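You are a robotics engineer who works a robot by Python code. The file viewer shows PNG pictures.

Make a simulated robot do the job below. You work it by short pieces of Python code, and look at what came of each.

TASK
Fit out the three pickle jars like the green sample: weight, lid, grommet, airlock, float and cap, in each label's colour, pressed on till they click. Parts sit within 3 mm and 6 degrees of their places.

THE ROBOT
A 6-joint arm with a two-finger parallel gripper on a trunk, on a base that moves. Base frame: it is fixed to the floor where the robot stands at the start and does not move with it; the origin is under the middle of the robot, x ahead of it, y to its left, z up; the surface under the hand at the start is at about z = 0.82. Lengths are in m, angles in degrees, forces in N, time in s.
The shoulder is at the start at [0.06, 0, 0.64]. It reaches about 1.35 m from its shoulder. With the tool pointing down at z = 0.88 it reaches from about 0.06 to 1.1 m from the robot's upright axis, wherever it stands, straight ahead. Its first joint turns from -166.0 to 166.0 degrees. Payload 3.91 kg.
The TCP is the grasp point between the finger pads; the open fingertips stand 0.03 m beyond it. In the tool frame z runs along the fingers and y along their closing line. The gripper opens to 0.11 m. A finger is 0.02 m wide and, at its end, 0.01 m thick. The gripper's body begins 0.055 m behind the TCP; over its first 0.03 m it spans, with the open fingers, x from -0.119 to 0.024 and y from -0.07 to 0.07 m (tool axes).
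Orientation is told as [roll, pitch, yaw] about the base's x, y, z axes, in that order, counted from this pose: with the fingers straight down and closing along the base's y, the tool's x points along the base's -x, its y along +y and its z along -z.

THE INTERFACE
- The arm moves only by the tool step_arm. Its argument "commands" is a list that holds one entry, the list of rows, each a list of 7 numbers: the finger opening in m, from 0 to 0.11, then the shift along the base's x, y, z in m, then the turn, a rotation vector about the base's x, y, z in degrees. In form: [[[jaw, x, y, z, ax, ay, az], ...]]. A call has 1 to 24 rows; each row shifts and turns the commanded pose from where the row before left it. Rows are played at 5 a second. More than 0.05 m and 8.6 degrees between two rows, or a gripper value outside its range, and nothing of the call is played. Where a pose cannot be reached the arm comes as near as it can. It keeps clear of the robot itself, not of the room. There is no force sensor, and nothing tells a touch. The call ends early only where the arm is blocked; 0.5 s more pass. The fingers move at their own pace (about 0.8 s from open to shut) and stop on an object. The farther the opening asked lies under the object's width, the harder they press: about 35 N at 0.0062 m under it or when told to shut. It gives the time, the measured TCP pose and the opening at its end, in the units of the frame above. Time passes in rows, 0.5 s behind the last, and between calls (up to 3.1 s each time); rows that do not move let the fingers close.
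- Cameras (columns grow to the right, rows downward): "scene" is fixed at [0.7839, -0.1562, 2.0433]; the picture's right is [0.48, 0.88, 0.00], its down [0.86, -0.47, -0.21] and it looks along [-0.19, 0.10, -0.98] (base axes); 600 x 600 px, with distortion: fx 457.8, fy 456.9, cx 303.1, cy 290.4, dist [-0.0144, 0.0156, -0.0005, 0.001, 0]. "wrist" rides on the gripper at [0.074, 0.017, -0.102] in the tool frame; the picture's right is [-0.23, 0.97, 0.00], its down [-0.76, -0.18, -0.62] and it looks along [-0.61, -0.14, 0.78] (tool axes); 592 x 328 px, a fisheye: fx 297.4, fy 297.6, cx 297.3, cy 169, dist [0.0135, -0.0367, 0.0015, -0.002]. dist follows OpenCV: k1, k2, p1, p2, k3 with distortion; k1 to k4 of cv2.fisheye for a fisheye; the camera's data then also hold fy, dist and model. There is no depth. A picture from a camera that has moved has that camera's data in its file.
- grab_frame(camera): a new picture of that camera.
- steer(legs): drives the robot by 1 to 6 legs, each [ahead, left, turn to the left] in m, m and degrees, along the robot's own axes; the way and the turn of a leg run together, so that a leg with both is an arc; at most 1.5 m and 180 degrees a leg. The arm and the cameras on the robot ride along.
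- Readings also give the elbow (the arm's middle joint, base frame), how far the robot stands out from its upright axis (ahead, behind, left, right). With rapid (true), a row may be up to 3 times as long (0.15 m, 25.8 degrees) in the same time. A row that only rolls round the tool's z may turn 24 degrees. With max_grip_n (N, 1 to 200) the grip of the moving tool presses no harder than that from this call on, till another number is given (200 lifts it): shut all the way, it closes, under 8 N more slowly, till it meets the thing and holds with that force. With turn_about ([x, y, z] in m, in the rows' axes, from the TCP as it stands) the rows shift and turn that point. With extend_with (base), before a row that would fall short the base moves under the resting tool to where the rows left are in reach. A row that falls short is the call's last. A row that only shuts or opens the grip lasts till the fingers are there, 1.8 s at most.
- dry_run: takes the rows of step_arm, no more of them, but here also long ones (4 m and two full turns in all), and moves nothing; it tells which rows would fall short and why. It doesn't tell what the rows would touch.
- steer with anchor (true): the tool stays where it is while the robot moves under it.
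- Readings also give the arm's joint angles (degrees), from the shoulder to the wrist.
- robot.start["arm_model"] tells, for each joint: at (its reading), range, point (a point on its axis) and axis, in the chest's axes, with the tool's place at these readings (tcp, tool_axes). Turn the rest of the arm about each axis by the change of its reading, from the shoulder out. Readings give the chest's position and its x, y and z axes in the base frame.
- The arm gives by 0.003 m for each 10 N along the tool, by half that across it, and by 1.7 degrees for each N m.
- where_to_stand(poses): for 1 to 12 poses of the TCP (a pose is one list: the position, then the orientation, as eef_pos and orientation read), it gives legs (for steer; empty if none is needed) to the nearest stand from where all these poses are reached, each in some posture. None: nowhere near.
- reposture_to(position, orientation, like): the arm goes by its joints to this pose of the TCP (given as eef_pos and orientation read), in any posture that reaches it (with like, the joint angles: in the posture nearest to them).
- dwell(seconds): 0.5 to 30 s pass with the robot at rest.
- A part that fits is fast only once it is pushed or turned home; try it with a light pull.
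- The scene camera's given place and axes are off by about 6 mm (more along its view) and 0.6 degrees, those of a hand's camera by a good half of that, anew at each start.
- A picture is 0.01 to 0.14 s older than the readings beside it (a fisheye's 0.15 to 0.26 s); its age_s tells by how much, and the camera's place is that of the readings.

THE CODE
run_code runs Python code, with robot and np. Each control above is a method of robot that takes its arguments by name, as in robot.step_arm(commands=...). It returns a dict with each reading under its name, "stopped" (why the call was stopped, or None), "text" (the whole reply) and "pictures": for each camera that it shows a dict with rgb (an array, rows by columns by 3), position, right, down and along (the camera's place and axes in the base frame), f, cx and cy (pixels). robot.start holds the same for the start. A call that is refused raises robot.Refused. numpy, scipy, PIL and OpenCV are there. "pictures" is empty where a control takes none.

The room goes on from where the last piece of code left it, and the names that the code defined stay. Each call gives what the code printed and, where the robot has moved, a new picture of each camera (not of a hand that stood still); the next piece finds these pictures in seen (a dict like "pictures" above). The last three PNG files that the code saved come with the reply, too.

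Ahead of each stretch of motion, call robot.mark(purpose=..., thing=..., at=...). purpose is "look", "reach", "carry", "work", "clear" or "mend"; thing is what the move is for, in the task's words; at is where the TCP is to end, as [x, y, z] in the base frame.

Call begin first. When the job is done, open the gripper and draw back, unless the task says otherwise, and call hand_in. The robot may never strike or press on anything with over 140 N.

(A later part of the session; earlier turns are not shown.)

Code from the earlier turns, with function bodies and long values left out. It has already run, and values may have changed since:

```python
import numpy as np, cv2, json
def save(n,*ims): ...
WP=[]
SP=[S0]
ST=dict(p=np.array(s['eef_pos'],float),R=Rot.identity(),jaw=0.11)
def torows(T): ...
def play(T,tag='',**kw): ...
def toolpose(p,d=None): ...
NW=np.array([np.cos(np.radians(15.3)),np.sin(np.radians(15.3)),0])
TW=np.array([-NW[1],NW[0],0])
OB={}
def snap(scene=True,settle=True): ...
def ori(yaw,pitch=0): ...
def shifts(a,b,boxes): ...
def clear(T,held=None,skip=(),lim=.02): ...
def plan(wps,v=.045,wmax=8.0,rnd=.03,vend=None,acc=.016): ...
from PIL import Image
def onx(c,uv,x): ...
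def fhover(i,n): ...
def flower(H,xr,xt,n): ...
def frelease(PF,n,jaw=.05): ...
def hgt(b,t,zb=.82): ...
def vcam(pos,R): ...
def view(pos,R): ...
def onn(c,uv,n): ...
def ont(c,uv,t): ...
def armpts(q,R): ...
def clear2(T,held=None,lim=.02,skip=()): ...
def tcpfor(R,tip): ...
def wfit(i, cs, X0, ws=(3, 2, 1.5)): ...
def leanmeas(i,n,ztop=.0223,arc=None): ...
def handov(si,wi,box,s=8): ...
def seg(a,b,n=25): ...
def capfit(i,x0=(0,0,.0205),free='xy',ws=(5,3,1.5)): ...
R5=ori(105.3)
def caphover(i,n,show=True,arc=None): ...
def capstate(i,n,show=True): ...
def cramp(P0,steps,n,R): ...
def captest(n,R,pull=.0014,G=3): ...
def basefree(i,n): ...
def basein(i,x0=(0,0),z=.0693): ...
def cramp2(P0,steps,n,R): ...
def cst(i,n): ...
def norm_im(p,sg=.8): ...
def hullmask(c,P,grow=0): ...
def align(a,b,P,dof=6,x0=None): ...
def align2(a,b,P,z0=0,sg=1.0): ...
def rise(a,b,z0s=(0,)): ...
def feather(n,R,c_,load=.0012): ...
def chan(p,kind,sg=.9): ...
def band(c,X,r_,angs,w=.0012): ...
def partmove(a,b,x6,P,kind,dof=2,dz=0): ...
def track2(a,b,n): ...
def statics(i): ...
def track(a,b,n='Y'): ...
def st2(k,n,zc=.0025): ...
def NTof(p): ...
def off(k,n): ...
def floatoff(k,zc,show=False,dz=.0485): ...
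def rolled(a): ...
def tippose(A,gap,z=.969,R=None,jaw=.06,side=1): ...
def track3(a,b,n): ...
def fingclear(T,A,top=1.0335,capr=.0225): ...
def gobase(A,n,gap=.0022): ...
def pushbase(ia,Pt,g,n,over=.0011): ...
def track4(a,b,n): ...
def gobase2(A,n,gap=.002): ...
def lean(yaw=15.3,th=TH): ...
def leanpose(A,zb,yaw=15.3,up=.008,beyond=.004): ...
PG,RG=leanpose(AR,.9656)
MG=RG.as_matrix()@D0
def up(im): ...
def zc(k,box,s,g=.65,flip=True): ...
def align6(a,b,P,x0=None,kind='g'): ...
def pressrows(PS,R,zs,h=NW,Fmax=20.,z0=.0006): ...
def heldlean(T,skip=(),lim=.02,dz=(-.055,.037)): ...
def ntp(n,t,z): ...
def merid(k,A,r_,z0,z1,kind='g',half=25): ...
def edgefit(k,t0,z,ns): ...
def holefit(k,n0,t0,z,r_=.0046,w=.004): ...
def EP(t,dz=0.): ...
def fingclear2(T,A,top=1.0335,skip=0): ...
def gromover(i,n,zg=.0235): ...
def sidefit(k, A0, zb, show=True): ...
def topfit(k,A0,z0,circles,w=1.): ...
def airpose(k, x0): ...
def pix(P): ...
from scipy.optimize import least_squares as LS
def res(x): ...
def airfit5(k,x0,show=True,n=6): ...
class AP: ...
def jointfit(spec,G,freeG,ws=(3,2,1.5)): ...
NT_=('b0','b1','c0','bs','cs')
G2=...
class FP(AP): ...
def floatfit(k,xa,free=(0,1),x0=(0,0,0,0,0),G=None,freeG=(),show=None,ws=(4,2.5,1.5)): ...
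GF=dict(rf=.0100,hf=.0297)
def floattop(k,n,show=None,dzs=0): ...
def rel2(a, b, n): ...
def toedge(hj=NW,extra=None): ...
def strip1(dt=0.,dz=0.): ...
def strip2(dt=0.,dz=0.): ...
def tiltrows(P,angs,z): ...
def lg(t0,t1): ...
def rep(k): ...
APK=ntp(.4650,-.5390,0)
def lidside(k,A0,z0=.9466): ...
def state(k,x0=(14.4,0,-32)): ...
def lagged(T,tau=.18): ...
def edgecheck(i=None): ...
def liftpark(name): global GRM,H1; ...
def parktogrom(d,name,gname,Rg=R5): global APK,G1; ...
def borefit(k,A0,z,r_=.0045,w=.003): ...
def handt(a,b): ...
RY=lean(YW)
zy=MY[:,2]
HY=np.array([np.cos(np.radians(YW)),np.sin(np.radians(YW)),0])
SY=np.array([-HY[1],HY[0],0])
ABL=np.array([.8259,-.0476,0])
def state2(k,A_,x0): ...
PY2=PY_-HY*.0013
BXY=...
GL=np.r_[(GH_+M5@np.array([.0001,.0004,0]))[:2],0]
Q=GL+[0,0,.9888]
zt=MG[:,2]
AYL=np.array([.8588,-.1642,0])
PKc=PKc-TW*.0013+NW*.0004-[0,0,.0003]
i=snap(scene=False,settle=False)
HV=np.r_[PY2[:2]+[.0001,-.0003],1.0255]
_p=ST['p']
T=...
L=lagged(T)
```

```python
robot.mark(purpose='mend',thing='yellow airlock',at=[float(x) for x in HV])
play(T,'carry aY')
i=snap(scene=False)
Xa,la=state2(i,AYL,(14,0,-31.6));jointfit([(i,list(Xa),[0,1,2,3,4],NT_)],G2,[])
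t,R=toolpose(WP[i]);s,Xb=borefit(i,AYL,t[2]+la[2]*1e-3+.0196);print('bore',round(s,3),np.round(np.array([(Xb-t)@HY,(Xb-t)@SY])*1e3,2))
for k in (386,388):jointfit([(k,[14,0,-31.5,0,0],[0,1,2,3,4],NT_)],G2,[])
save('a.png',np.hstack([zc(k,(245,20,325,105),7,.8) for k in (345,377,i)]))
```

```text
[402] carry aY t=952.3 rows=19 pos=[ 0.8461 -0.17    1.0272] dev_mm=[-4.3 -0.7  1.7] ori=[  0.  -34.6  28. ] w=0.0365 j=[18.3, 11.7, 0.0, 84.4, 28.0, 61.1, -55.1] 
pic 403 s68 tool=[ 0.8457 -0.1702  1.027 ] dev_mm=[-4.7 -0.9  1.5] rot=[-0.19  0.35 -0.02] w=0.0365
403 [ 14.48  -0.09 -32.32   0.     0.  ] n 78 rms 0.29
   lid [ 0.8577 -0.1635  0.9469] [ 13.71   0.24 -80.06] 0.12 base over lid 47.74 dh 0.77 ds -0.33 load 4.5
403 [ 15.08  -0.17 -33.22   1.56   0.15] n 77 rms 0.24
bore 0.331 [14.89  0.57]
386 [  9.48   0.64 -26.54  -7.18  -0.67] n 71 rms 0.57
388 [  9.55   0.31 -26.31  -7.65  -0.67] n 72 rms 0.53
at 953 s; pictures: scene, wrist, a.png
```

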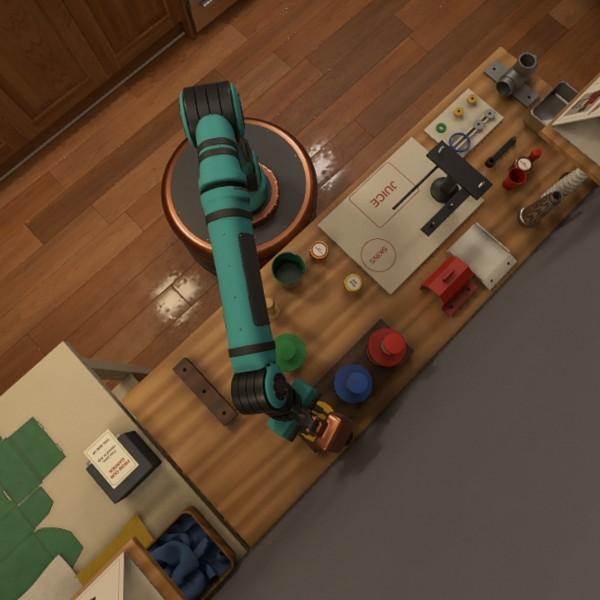

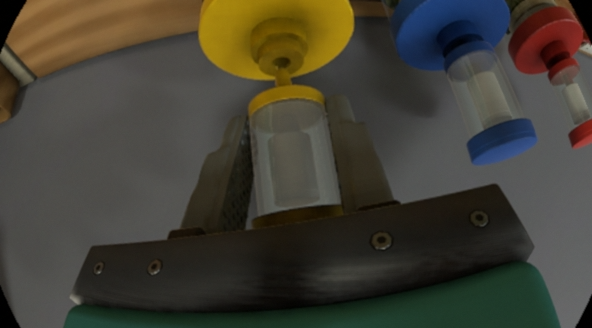

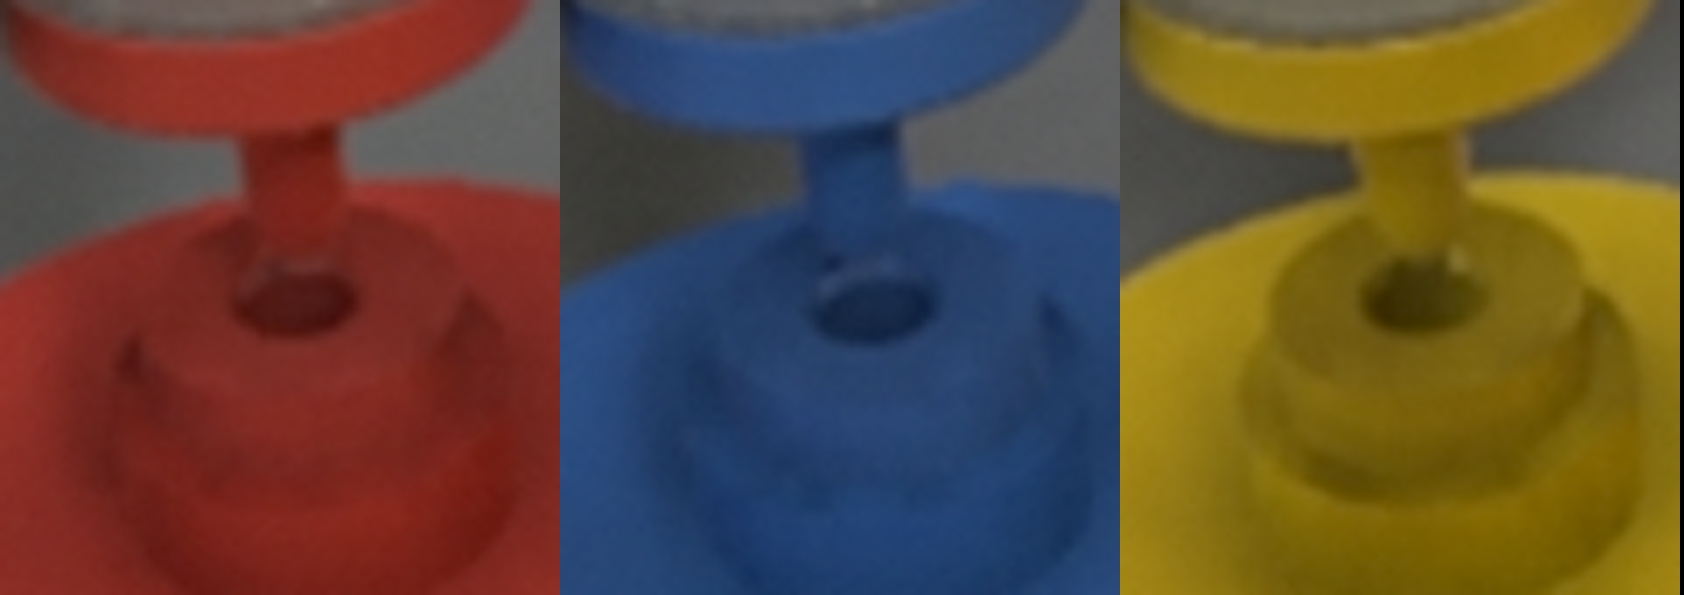

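```python
PS=np.r_[(HV+HY*.0008+SY*.0004)[:2],0]
robot.mark(purpose='work',thing='yellow airlock',at=[float(PS[0]),float(PS[1]),.998])
play([(PS+[0,0,z],RY,0.) for z in (1.024,1.0205,1.0155,1.0095,1.0047,1.0027)],'enter')
i=snap(scene=False);Xa,la=state2(i,AYL,(14.4,0,-32.2))
save('b.png',np.hstack([zc(k,(235,40,335,125),6,.7) for k in (346,378,i)]))
```

```text
[403] enter t=954.4 rows=6 pos=[ 0.8474 -0.1695  1.0023] dev_mm=[-3.6 -0.9 -0.4] ori=[ -0.1 -34.9  27.9] w=0.0365 j=[18.3, 11.8, 0.0, 86.7, 28.8, 58.9, -56.5] 
pic 404 s68 tool=[ 0.8475 -0.1693  1.0028] dev_mm=[-3.5 -0.7  0.1] rot=[-0.17  0.15  0.02] w=0.0365
404 [ 14.58  -0.47 -32.37   0.     0.  ] n 72 rms 0.38
   lid [ 0.8589 -0.163   0.9457] [ 13.05   0.19 -57.07] 0.14 base over lid 24.7 dh 1.53 ds -0.66 load 3.7
at 955 s; pictures: scene, wrist, b.png
```

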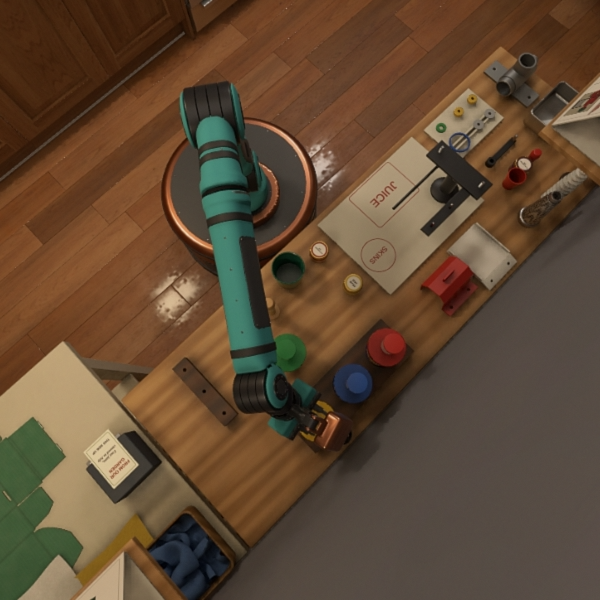

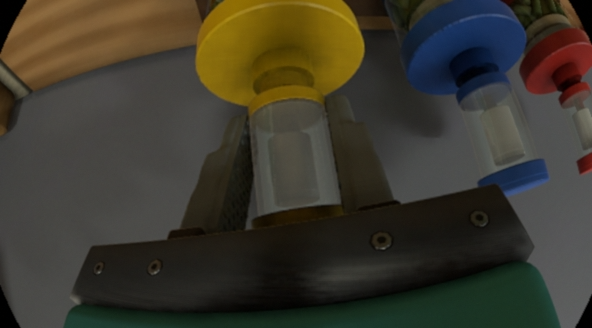

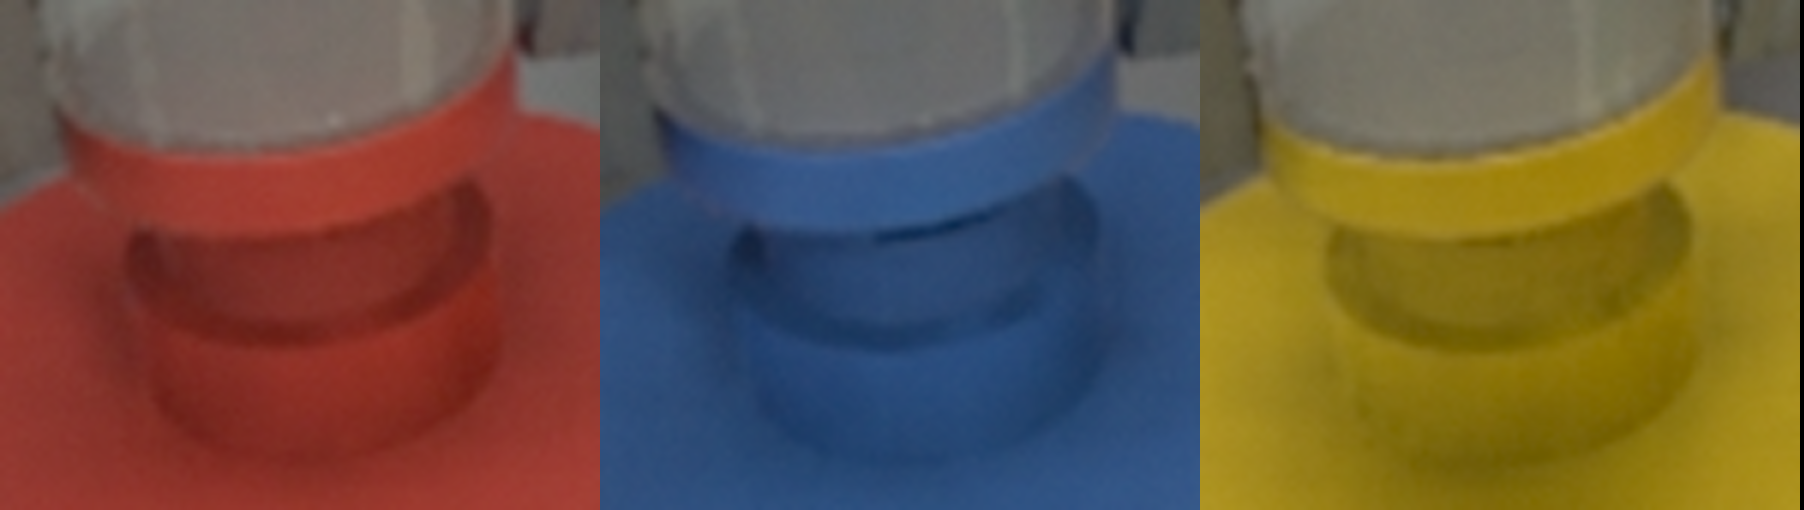

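```python
PC_=PS+SY*.0003+[0,0,.9984]
play(pressrows(PC_,RY,(.0022,.0006,-.0008,-.0022),h=HY,Fmax=9,z0=0.),'press',max_grip_n=4)
a=snap(scene=False);Xa,la=state2(a,AYL,Xa[:3])
save('b.png',np.hstack([zc(k,(235,40,335,125),6,.7) for k in (i,a,386)]))
```

```text
[404] press t=955.9 rows=4 pos=[ 0.848  -0.1691  0.998 ] dev_mm=[-3.3 -1.   1.8] ori=[ -0.1 -35.1  28.1] w=0.0371 j=[18.2, 11.9, 0.0, 87.2, 29.0, 58.4, -56.7] 
pic 405 s68 tool=[ 0.8475 -0.169   0.9987] dev_mm=[-3.7 -0.9  2.5] rot=[-0.06 -0.05  0.  ] w=0.0371
405 [ 14.13  -0.26 -32.25   0.     0.  ] n 76 rms 0.62
   lid [ 0.8587 -0.1629  0.9463] [ 12.74   0.1  -52.45] 0.14 base over lid 20.2 dh 1.39 ds -0.36 load 11.0
at 956 s; pictures: scene, wrist, b.png
```

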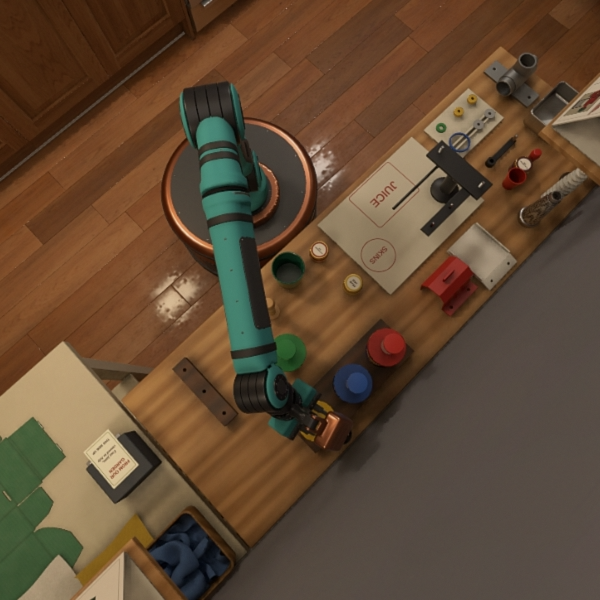

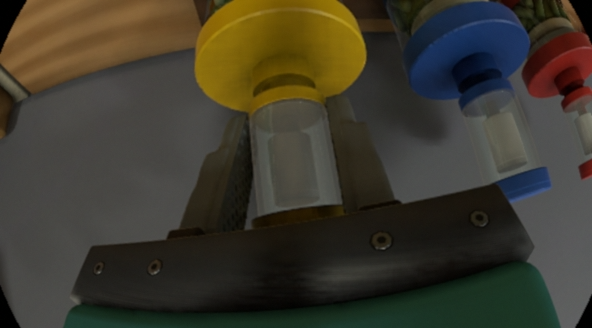

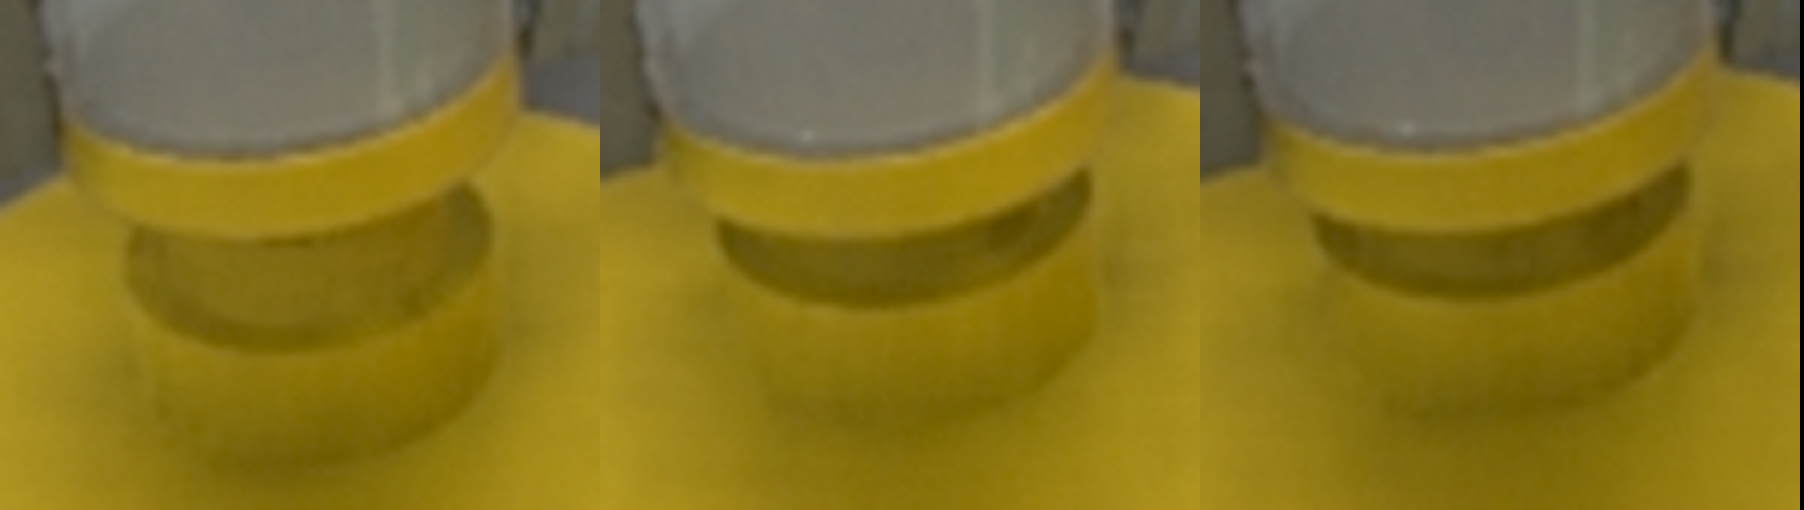

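```python
play(pressrows(PC_,RY,(-.0034,-.0046),h=HY,Fmax=13,z0=0.),'press',max_grip_n=6.5)
b=snap(scene=False);Xb,lb=state2(b,AYL,Xa[:3])
Q=ST['p'].copy();Q0=np.r_[PC_[:2],.9972]
play([(Q,RY,.043),(Q0,RY,.043)],'open')
a=snap(scene=False);Xa,la=state2(a,AYL,(14.2,0,-31.5))
gap=.0029+Xa[1]*1e-3;print('gap',gap)
play([(Q0+SY*d,RY,.043) for d in (gap-.0004,gap+.0008,gap+.0016,gap+.0021)],'nudge')
b=snap(scene=False);Xb,lb=state2(b,AYL,(14.2,-3,-31.5));shifts(a,b,BXY)
def hands(a,b):
    ra,rb=lidside(a,ABL),lidside(b,ABL);d=ra[1]-rb[1];v=NW*d[0]+TW*d[1];print('hand moved h,s,z',np.round([v@HY,v@SY,d[2]],2))
hands(a,b);kY=[a,b]
save('b.png',np.hstack([zc(k,(235,40,335,125),8,.7) for k in (a,b)]))
```

```text
[405] press t=956.9 rows=2 pos=[ 0.848  -0.1691  0.9979] dev_mm=[-3.5 -1.1  4.1] ori=[ -0.1 -35.1  28.1] w=0.0371 j=[18.2, 11.9, 0.0, 87.2, 29.0, 58.3, -56.7] 
pic 406 s68 tool=[ 0.8474 -0.1687  0.9986] dev_mm=[-4.1 -0.8  4.8] rot=[-0.06 -0.1  -0.06] w=0.0371
406 [ 14.06  -0.23 -32.05   0.     0.  ] n 82 rms 0.59
   lid [ 0.8585 -0.1627  0.9465] [ 12.67   0.16 -52.19] 0.13 base over lid 20.14 dh 1.39 ds -0.39 load 19.2
[406] open t=958.5 rows=2 pos=[ 0.8482 -0.1701  0.9978] dev_mm=[-2.6 -1.8  0.6] ori=[  0.  -35.1  27.9] w=0.0432 j=[18.3, 11.8, 0.0, 87.4, 29.2, 58.2, -56.9] 
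pic 407 s68 tool=[ 0.8473 -0.1696  0.9981] dev_mm=[-3.5 -1.3  0.9] rot=[ 0.03  0.07 -0.09] w=0.0432
407 [ 14.82  -0.54 -31.43   0.     0.  ] n 101 rms 0.58
   lid [ 0.8592 -0.1633  0.9465] [ 13.45  -0.06 -51.61] 0.13 base over lid 20.18 dh 1.37 ds -0.48 load 3.9
gap 0.0023582794908162006
[407] nudge t=959.9 rows=4 pos=[ 0.8454 -0.1662  0.9974] dev_mm=[-3.3 -1.8  0.2] ori=[ -0.1 -35.1  28. ] w=0.0437 j=[18.1, 11.5, 0.0, 87.8, 29.1, 57.9, -56.7] 
pic 408 s68 tool=[ 0.8441 -0.1658  0.999 ] dev_mm=[-4.6 -1.4  1.8] rot=[-0.1  -0.13 -0.08] w=0.0437
408 [ 14.71  -3.11 -31.59   0.     0.  ] n 98 rms 0.6
   lid [ 0.8571 -0.1622  0.9473] [ 13.18  -2.9  -51.65] 0.21 base over lid 20.06 dh 1.53 ds -0.21 load 4.0
407 408 [('lidL', array([-4.73,  0.25])), ('lidR', array([-5.17,  0.61])), ('collar', array([-5.53,  0.47])), ('base', array([-6.33,  0.7 ])), ('blueL', array([-4.63, -0.77])), ('bluecap', array([-3.88,  0.86])), ('table', array([-1.96,  0.36])), ('basket', array([-0.65,  0.12])), ('jarL', array([-4.23,  0.02]))]
hand moved h,s,z [0.08 3.37 0.57]
at 960 s; pictures: scene, wrist, b.png
```

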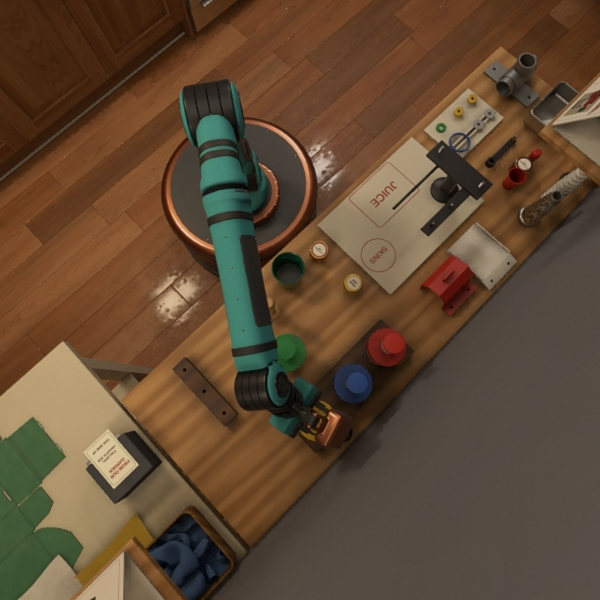

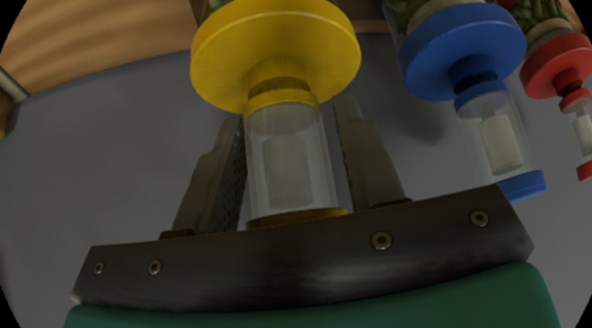

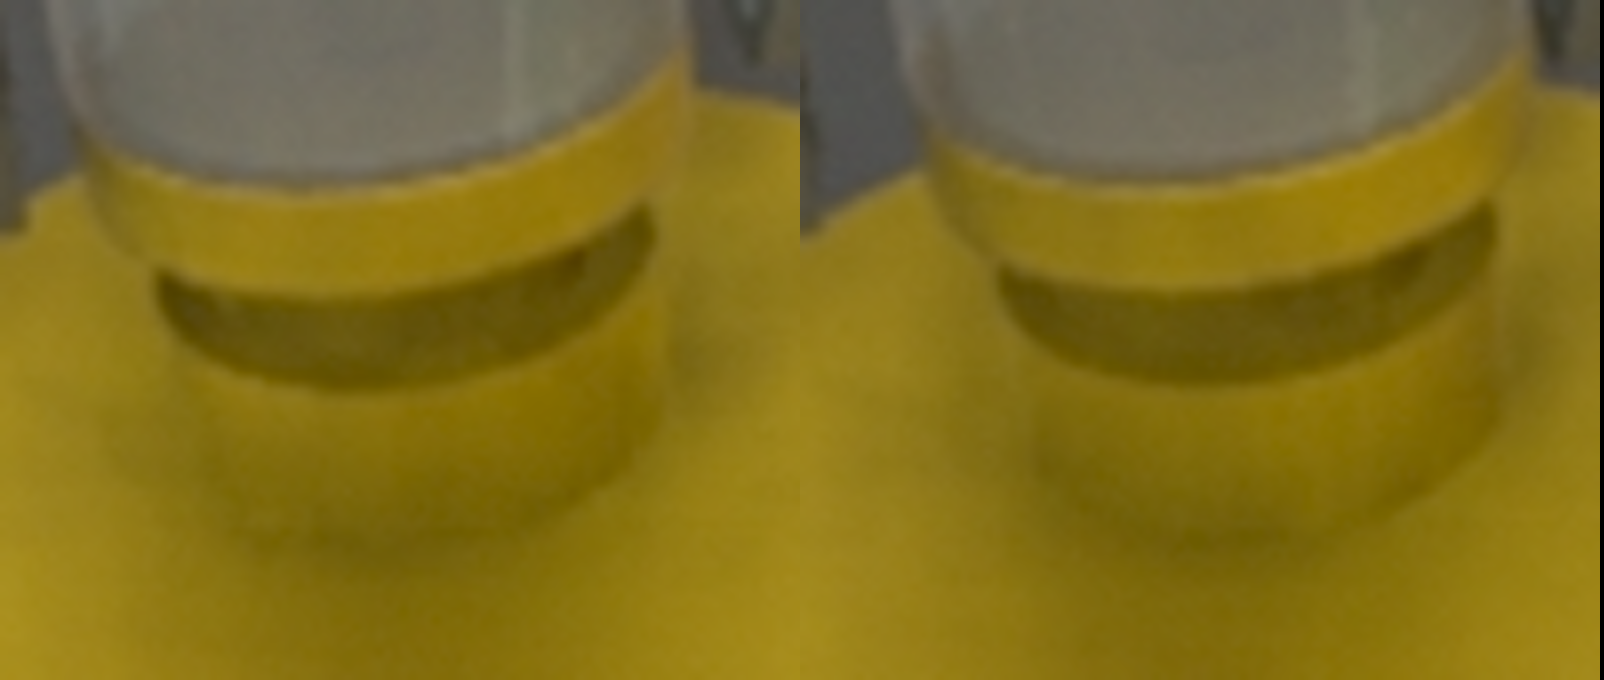

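```python
play([(Q0+SY*d,RY,.043) for d in (.0015,-.0015,-.0032)],'across')
a=snap(scene=False);Xa,la=state2(a,AYL,(14.5,2,-31.4))
g2=.0029-Xa[1]*1e-3;print('gap',g2)
d0=-.0032-g2
play([(Q0+SY*d,RY,.043) for d in (d0-.0004,d0-.0011,d0-.0016)],'nudge')
b=snap(scene=False);Xb,lb=state2(b,AYL,(14.5,3,-31.4));shifts(a,b,BXY);hands(a,b);kY+=[a,b]
save('b.png',np.hstack([zc(k,(235,40,345,125),7,.7) for k in (a,b)]))
```

```text
[408] across t=961.3 rows=3 pos=[ 0.8478 -0.1722  0.9978] dev_mm=[-4.5 -1.   0.6] ori=[  0.1 -35.1  27.9] w=0.0434 j=[18.4, 12.0, 0.0, 87.2, 29.2, 58.3, -56.9] 
pic 409 s68 tool=[ 0.8478 -0.172   0.9982] dev_mm=[-4.5 -0.8  1. ] rot=[ 0.07 -0.02 -0.05] w=0.0434
409 [ 14.8    2.02 -31.42   0.     0.  ] n 92 rms 0.58
   lid [ 0.8583 -0.1636  0.9467] [ 13.22   2.51 -51.55] 0.14 base over lid 20.13 dh 1.58 ds -0.49 load 3.7
gap 0.0008768512623969688
[409] nudge t=962.6 rows=3 pos=[ 0.8489 -0.1746  0.999 ] dev_mm=[-4.6 -1.3  1.8] ori=[  0.1 -35.1  27.8] w=0.0436 j=[18.5, 12.2, 0.0, 86.9, 29.3, 58.6, -57.1] 
pic 410 s68 tool=[ 0.8488 -0.1739  0.9991] dev_mm=[-4.7 -0.6  1.9] rot=[ 0.16  0.   -0.07] w=0.0436
410 [ 14.66   2.57 -31.65   0.     0.  ] n 95 rms 0.6
   lid [ 0.8587 -0.1647  0.9473] [ 13.07   3.47 -51.79] 0.14 base over lid 20.14 dh 1.59 ds -0.9 load 4.6
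409 410 [('lidL', array([ 1.31, -1.03])), ('lidR', array([ 1.41, -0.59])), ('collar', array([ 0.61, -0.87])), ('base', array([ 0.59, -0.72])), ('blueL', array([ 2.02, -0.96])), ('bluecap', array([ 1.6 , -1.87])), ('table', array([-0.69, -0.2 ])), ('basket', array([ 0.12, -0.37])), ('jarL', array([ 1.53, -1.61]))]
hand moved h,s,z [-0.08 -1.97  0.59]
at 963 s; pictures: scene, wrist, b.png
```

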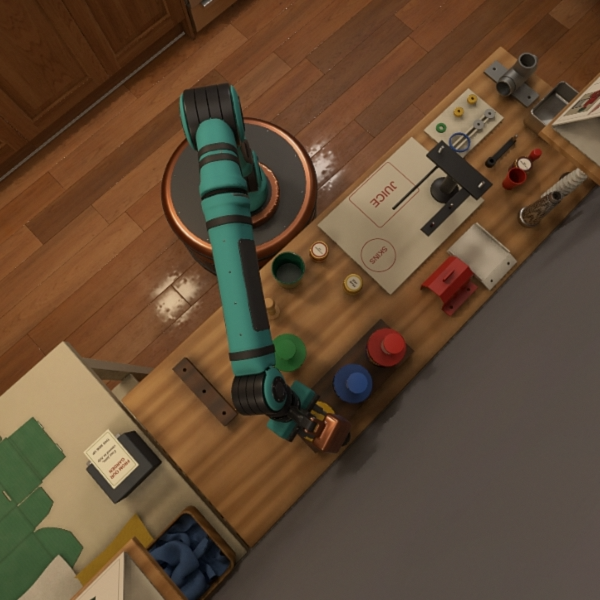

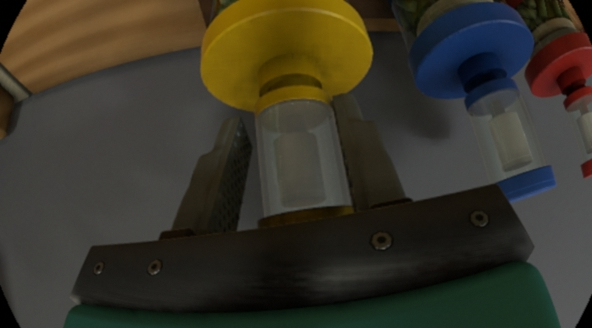

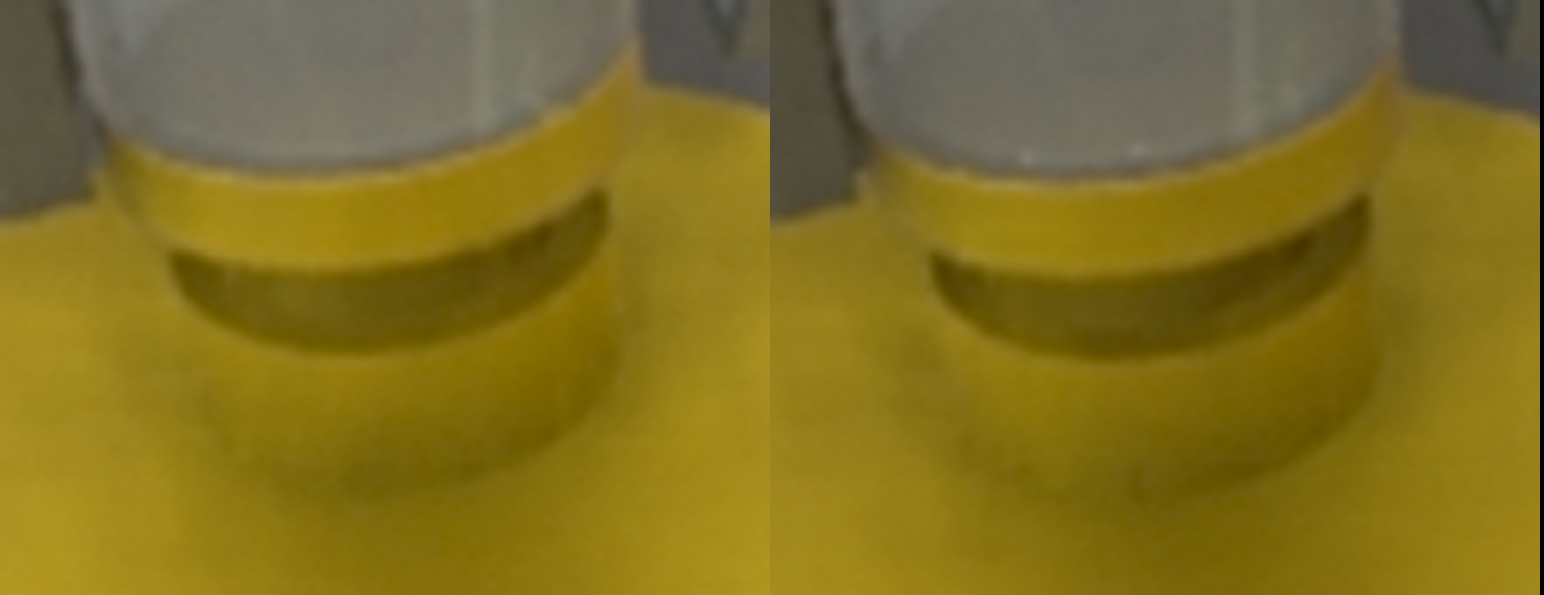

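```python
print(GF)
save('a.png',np.hstack([zc(k,(235,70,365,235),4,.7) for k in (352,383,409)]))
```

```text
{'rf': 0.01, 'hf': 0.0297}
at 963 s; pictures: a.png
```

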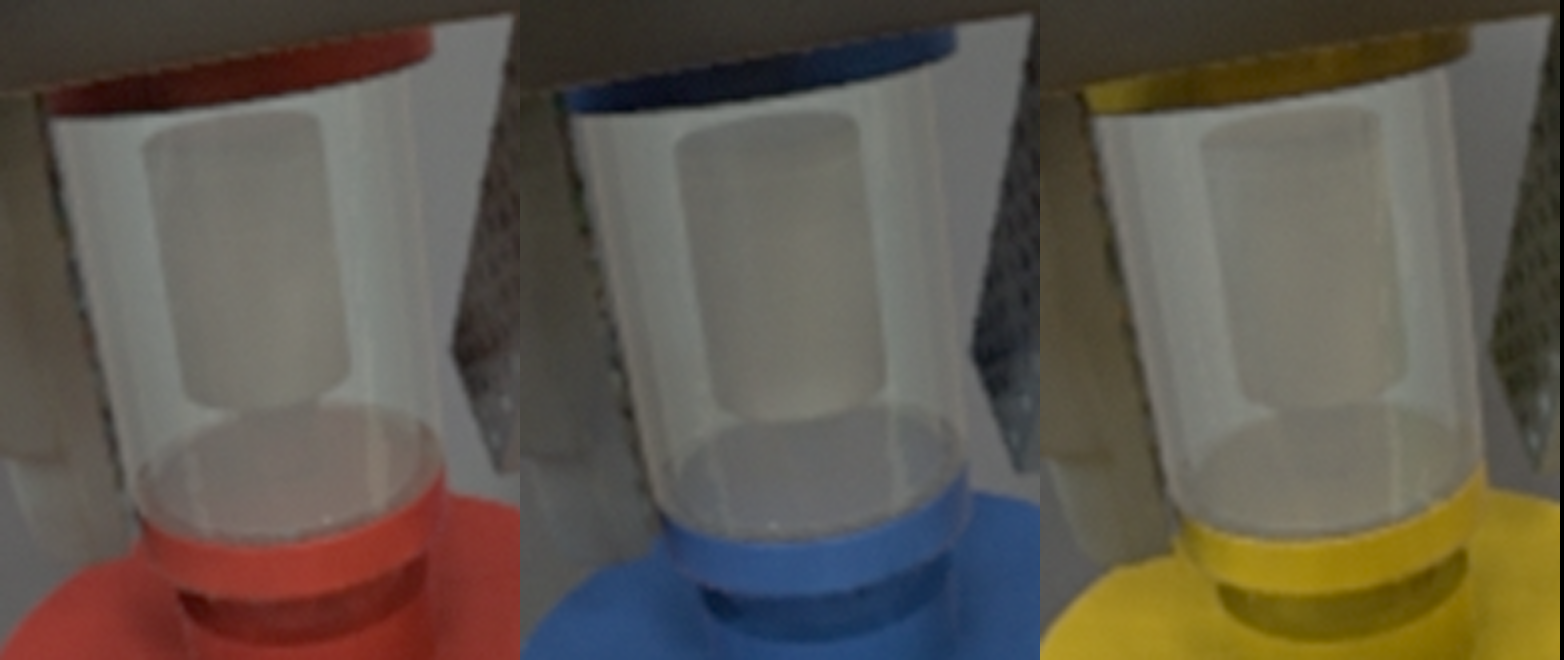

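```python
def guess(k,A_):
    t,R=toolpose(WP[k]);h=R[:,2].copy();h[2]=0;h/=np.linalg.norm(h);s_=np.array([-h[1],h[0],0]);r=lidside(k,A_)[0];d=(r-t)*1e3
    return [d@h+1.2,d@s_-.3,d[2]+20.2,0,0],h,s_
def multifloat(ks,A_,freez=True,tilt=False):
    Fs=[]
    for k in ks:
        g,h,s_=guess(k,A_);xa=jointfit([(k,g,[0,1,2],NT_)],G2,[])[1][0];Fs.append((FP(k,xa),h,s_))
    y=np.zeros(5)
    def loc(y,h,s_):
        v=NW*y[0]+TW*y[1];w=NW*y[3]+TW*y[4];return np.array([v@h,v@s_,y[2],w@h,-(w@s_)])
    fr=[0,1]+([2] if freez else [])+([3,4] if tilt else [])
    for w in (5,3,2,1.5):
        Es=[a.edges(loc(y,h,s_),GF,w,None) for a,h,s_ in Fs]
        def f(v):
            z=y.copy();z[fr]=v;return np.concatenate([a.res(loc(z,h,s_),GF,E) for (a,h,s_),E in zip(Fs,Es)])
        o=LS(f,y[fr],loss='soft_l1',f_scale=.3);y[fr]=o.x
    print('FLOAT n,t,z,tilts',np.round(y,2),'radial',round(float(np.hypot(y[0],y[1])),2),'rms',round(float(np.sqrt(np.mean(np.minimum(o.fun**2,1)))),2));return y
import io,contextlib
def quiet(f,*a,**k):
    b=io.StringIO()
    with contextlib.redirect_stdout(b): r=f(*a,**k)
    print([l for l in b.getvalue().split('\n') if l.startswith('FLOAT')]);return r
ARED=np.array([.7917,.0655,0])
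print('red');quiet(multifloat,(349,352),ARED);quiet(multifloat,(349,352,354,377,381,383),ARED);quiet(multifloat,(349,352,354,377,381,383),ARED,tilt=True)
print('blue');quiet(multifloat,(381,383),ABL);quiet(multifloat,(381,383,385,403,407,409),ABL);quiet(multifloat,(381,383,385,403,407,409),ABL,tilt=True)
print('yellow');quiet(multifloat,(407,409),AYL);quiet(multifloat,(407,409),AYL,tilt=True)
```

```text
red
['FLOAT n,t,z,tilts [-2.11  1.12  1.17  0.    0.  ] radial 2.39 rms 0.61']
['FLOAT n,t,z,tilts [ 2.46  0.44 -0.91  0.    0.  ] radial 2.5 rms 0.54']
['FLOAT n,t,z,tilts [ 2.55  0.42 -0.9   1.04 -0.88] radial 2.58 rms 0.55']
blue
['FLOAT n,t,z,tilts [-8.16  0.91  2.01  0.    0.  ] radial 8.21 rms 0.67']
['FLOAT n,t,z,tilts [-2.36 -0.04 -0.83  0.    0.  ] radial 2.36 rms 0.43']
['FLOAT n,t,z,tilts [-2.34 -0.04 -0.85 -0.44 -0.12] radial 2.34 rms 0.42']
yellow
['FLOAT n,t,z,tilts [-3.9  -1.42  1.33  0.    0.  ] radial 4.15 rms 0.58']
['FLOAT n,t,z,tilts [-1.95 -1.29  0.51 -4.92 -0.51] radial 2.34 rms 0.46']
at 963 s; pictures: none, as the robot has not moved
```

```python
QC=Q0-SY*.0005+[0,0,.042]
robot.mark(purpose='work',thing='yellow cap',at=[float(x) for x in QC])
T=[(Q0-SY*.0025,RY,.049),(Q0-SY*.0005+[0,0,.002],RY,.053)]+[(Q0-SY*.0005+[0,0,q],RY,.053) for q in (.010,.022,.034,.040,.042)]
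print(fingclear2(T,AYL,skip=8))
play(T,'up to cap')
a=snap(scene=False)
g,h,s_=guess(407,AYL);Xa=jointfit([(a,[14.8,0,-31.4-42,0,0],[0,1,2],('b0','b1','c0','c1','bs','cs'))],G2,[])[1][0]
save('a.png',zc(a,(190,0,400,200),4,.7))
```

```text
[3.6 4.4]
[410] up to cap t=964.9 rows=7 pos=[ 0.8482 -0.1715  1.0396] dev_mm=[-2.9 -2.7  0.4] ori=[ -0.1 -34.6  28. ] w=0.0538 j=[18.2, 11.7, 0.0, 83.0, 27.5, 62.3, -54.2] 
pic 411 s68 tool=[ 0.8477 -0.1703  1.039 ] dev_mm=[-3.4 -1.5 -0.2] rot=[-0.24  0.3   0.  ] w=0.0538
411 [ 13.99  -0.13 -73.52   0.     0.  ] n 138 rms 0.49
at 965 s; pictures: scene, wrist, a.png
```

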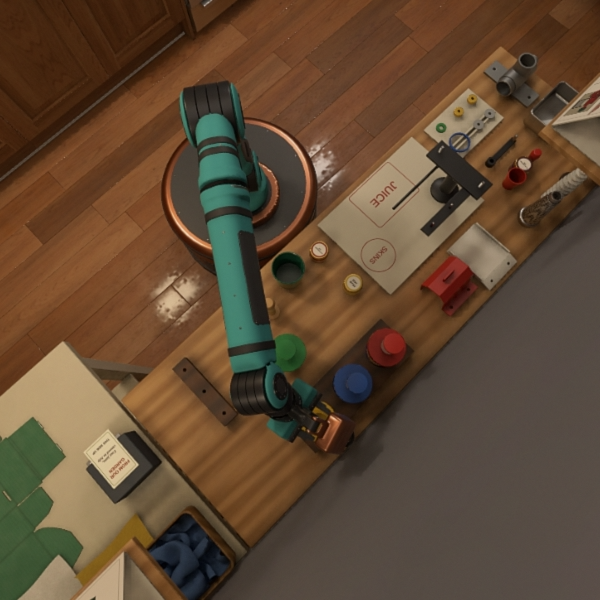

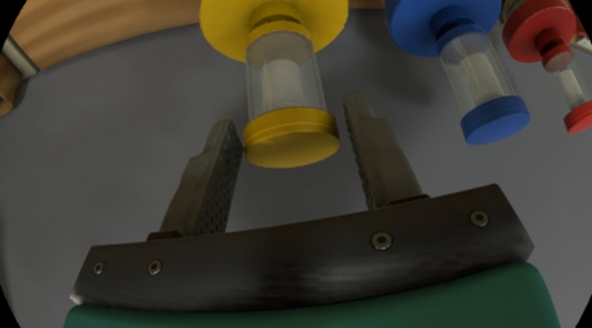

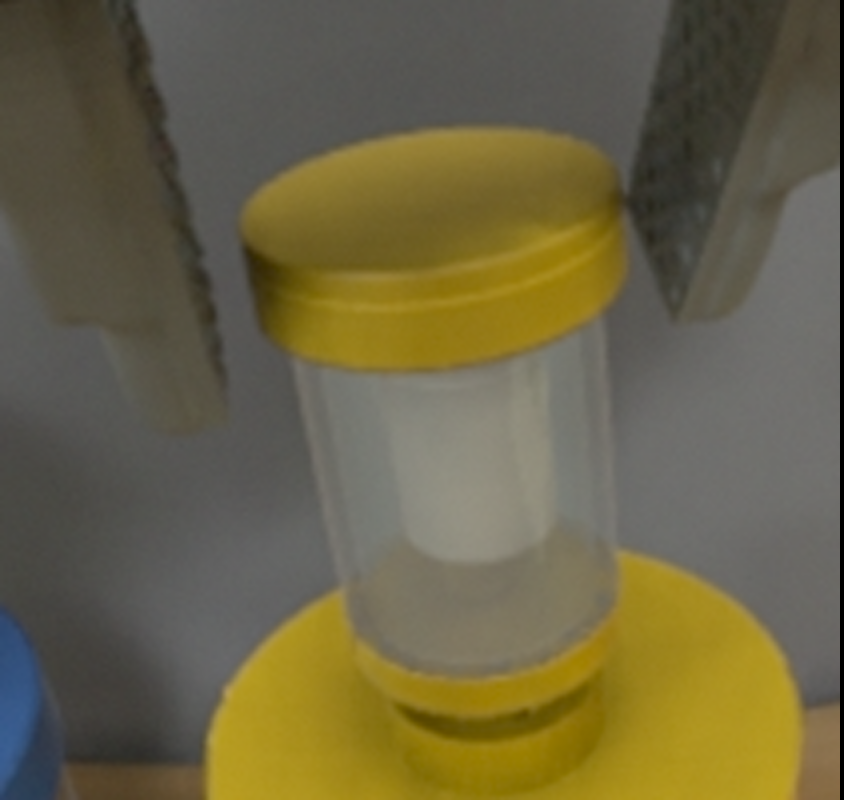

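```python
BXK={'cap':(240,100,342,172),'capR':(318,105,345,165),'base':(244,18,314,48),'lidL':(196,0,225,50),'lidR':(325,0,352,45),'blue':(458,92,535,148),'bluelid':(382,0,420,55)}
gap=.0269-.0221-.0001
play([(QC+SY*d,RY,.053) for d in (.002,gap-.0006)],'beside cap')
b=snap(scene=False);shifts(a,b,BXK)
play([(QC+SY*d,RY,.053) for d in (gap+.0002,gap+.0009,gap+.0015)],'nudge cap')
c=snap(scene=False);shifts(b,c,BXK)
for k in (a,b,c):
    Xc=jointfit([(k,[14,-4 if k>a else 0,-73.5,0,0],[0,1,2],('c0','c1','cs'))],G2,[])[1][0];Xb=jointfit([(k,list(Xc),[1],('b0','b1','bs'))],G2,[])[1][0]
    print(k,'cap s',round(Xc[1],2),'base s',round(Xb[1],2))
```

```text
[411] beside cap t=966.1 rows=2 pos=[ 0.846  -0.1658  1.039 ] dev_mm=[-3.1 -0.6 -0.2] ori=[ -0.1 -34.6  28. ] w=0.0538 j=[17.9, 11.5, 0.0, 83.4, 27.5, 62.1, -54.0] 
pic 412 s68 tool=[ 0.8462 -0.1656  1.0397] dev_mm=[-3.  -0.5  0.5] rot=[-0.24  0.26 -0.06] w=0.0538
411 412 [('cap', array([-7.7 ,  1.33])), ('capR', array([-8.52,  1.57])), ('base', array([-7.29,  1.57])), ('lidL', array([-6.45,  1.16])), ('lidR', array([-6.18,  0.43])), ('blue', array([-5.61,  0.53])), ('bluelid', array([-5.64,  0.15]))]
[412] nudge cap t=967.3 rows=3 pos=[ 0.8437 -0.1649  1.0392] dev_mm=[-4.4 -1.6  0. ] ori=[ -0.2 -34.7  28. ] w=0.0536 j=[17.9, 11.3, 0.0, 83.6, 27.4, 62.0, -54.0] 
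pic 413 s68 tool=[ 0.8438 -0.1642  1.0402] dev_mm=[-4.3 -0.9  1. ] rot=[-0.24  0.35 -0.05] w=0.0536
412 413 [('cap', array([-0.36,  0.76])), ('capR', array([-0.26,  0.3 ])), ('base', array([-1.17,  0.84])), ('lidL', array([-1.26,  1.39])), ('lidR', array([-1.63,  0.57])), ('blue', array([-2.35,  0.45])), ('bluelid', array([-2.44, -0.08]))]
411 [ 14.37  -0.1  -73.7    0.     0.  ] n 66 rms 0.36
411 [ 14.37  -0.19 -73.7    0.     0.  ] n 70 rms 0.61
411 cap s -0.1 base s -0.19
412 [ 13.8   -4.25 -73.53   0.     0.  ] n 63 rms 0.33
412 [ 13.8   -4.24 -73.53   0.     0.  ] n 73 rms 0.54
412 cap s -4.25 base s -4.24
413 [ 15.07  -4.49 -73.85   0.     0.  ] n 62 rms 0.35
413 [ 15.07  -5.02 -73.85   0.     0.  ] n 58 rms 0.63
413 cap s -4.49 base s -5.02
at 968 s; pictures: scene, wrist
```

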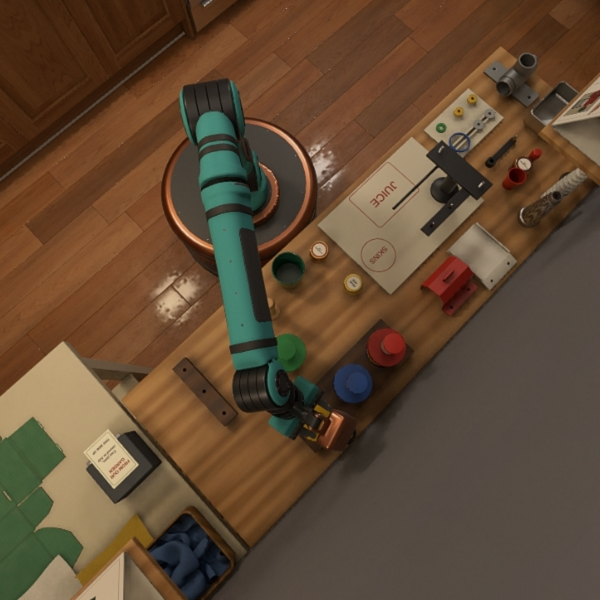

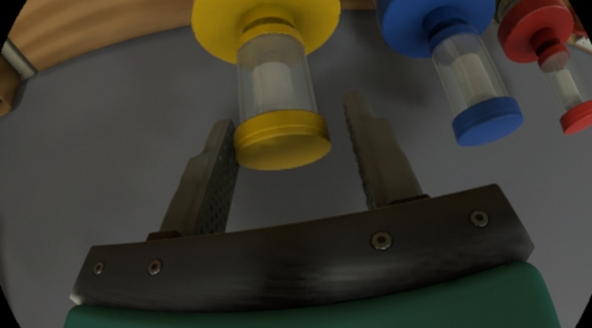

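```python
PF_=ntp(.60,-.30,1.13)
robot.mark(purpose='clear',thing='pickle jars',at=[float(x) for x in PF_])
play([(QC+SY*.003,RY,.06),(QC,RY,.07)],'off cap')
d_=snap(scene=False);shifts(411,d_,BXK)
Xc=jointfit([(d_,[14,0,-73.5,0,0],[0,1,2],('c0','c1','cs'))],G2,[])[1][0];Xb=jointfit([(d_,list(Xc),[1],('b0','b1','bs'))],G2,[])[1][0]
T=plan([(QC-zy*.06,RY,.08),(PF_,RG,.08)],v=.04,acc=.012,rnd=.03)
L=lagged(T);print(len(T),clear(T,lim=.04),clear(L,lim=.04),fingclear2(L,AYL),sep='\n');dr=robot.dry_run(commands=[torows(T)])['text'];print(dr[:200])
```

```text
[413] off cap t=968.8 rows=2 pos=[ 0.8467 -0.1705  1.0394] dev_mm=[-4.4 -1.7  0.2] ori=[  0.  -34.6  27.9] w=0.0696 j=[18.2, 11.7, 0.0, 83.0, 27.5, 62.4, -54.1] 
pic 414 s68 tool=[ 0.8466 -0.1697  1.0398] dev_mm=[-4.4 -1.   0.6] rot=[-0.17  0.4  -0.02] w=0.0696
411 414 [('cap', array([-0.05, -0.48])), ('capR', array([ 0.31, -0.97])), ('base', array([-0.45,  0.23])), ('lidL', array([-0.24,  0.09])), ('lidR', array([-0.27, -0.44])), ('blue', array([-0.7 , -0.52])), ('bluelid', array([-0.62, -0.22]))]
414 [ 14.88  -0.48 -74.15   0.     0.  ] n 69 rms 0.38
414 [ 14.88  -0.31 -74.15   0.     0.  ] n 70 rms 0.63
9
{}
{}
[12.5 13.3]
every row is in reach
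at 969 s; pictures: scene, wrist
```

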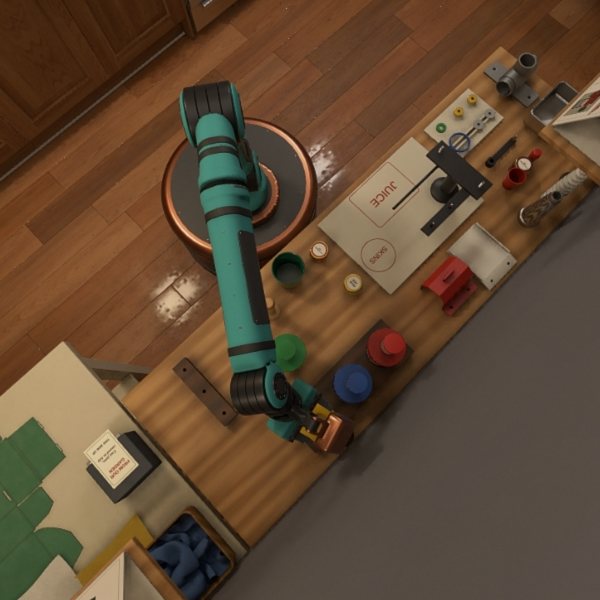

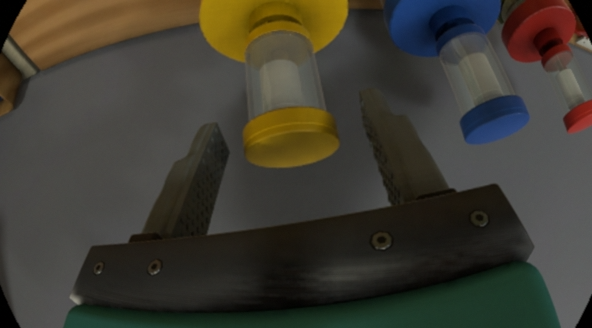

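```python
RF_=ori(15.3,-22);PF_=ntp(.65,-.275,1.115)
T=plan([(QC-zy*.06,RY,.08),(PF_,RF_,.08)],v=.04,acc=.012,rnd=.03)
L=lagged(T);print(len(T),clear(T,lim=.06),clear(L,lim=.06),sep='\n');dr=robot.dry_run(commands=[torows(T)])['text'];assert 'every row' in dr
robot.mark(purpose='clear',thing='pickle jars',at=[float(x) for x in PF_])
play(T,'draw back',max_grip_n=200)
f_=snap(scene=True)
save('a.png',zc(f_,(100,0,500,200),4,.7))
Image.fromarray(np.hstack([cv2.resize(p['rgb'][150:560,100:540],None,fx=2,fy=2,interpolation=cv2.INTER_CUBIC) for p in (robot.start['pictures']['scene'],SP[-1])])).save('b.png')
```

```text
8
{('bracket', 'wall'): (0.0546, 0), ('cam', 'smptop'): (0.0549, 0), ('fingers', 'jYc'): (0.0546, 0), ('fingers', 'aBj'): (0.0469, 0), ('fingers', 'smptop'): (0.055, 6)}
{('bracket', 'wall'): (0.0514, 0), ('cam', 'smptop'): (0.0517, 0), ('fingers', 'jYc'): (0.05, 0), ('fingers', 'aBj'): (0.0448, 0), ('fingers', 'smptop'): (0.0547, 7)}
[414] draw back t=971.4 rows=8 pos=[ 0.6979 -0.0933  1.1163] dev_mm=[-1.6  0.4  1.3] ori=[  0.1 -21.7  15.3] w=0.0798 j=[11.5, -1.8, 0.0, 88.8, 10.2, 73.5, -28.0] 
pic 415 s69 tool=[ 0.6973 -0.0928  1.1168] dev_mm=[-2.2  0.9  1.8] rot=[0.07 0.32 0.09] w=0.0798
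at 972 s; pictures: scene, wrist, a.png, b.png
```

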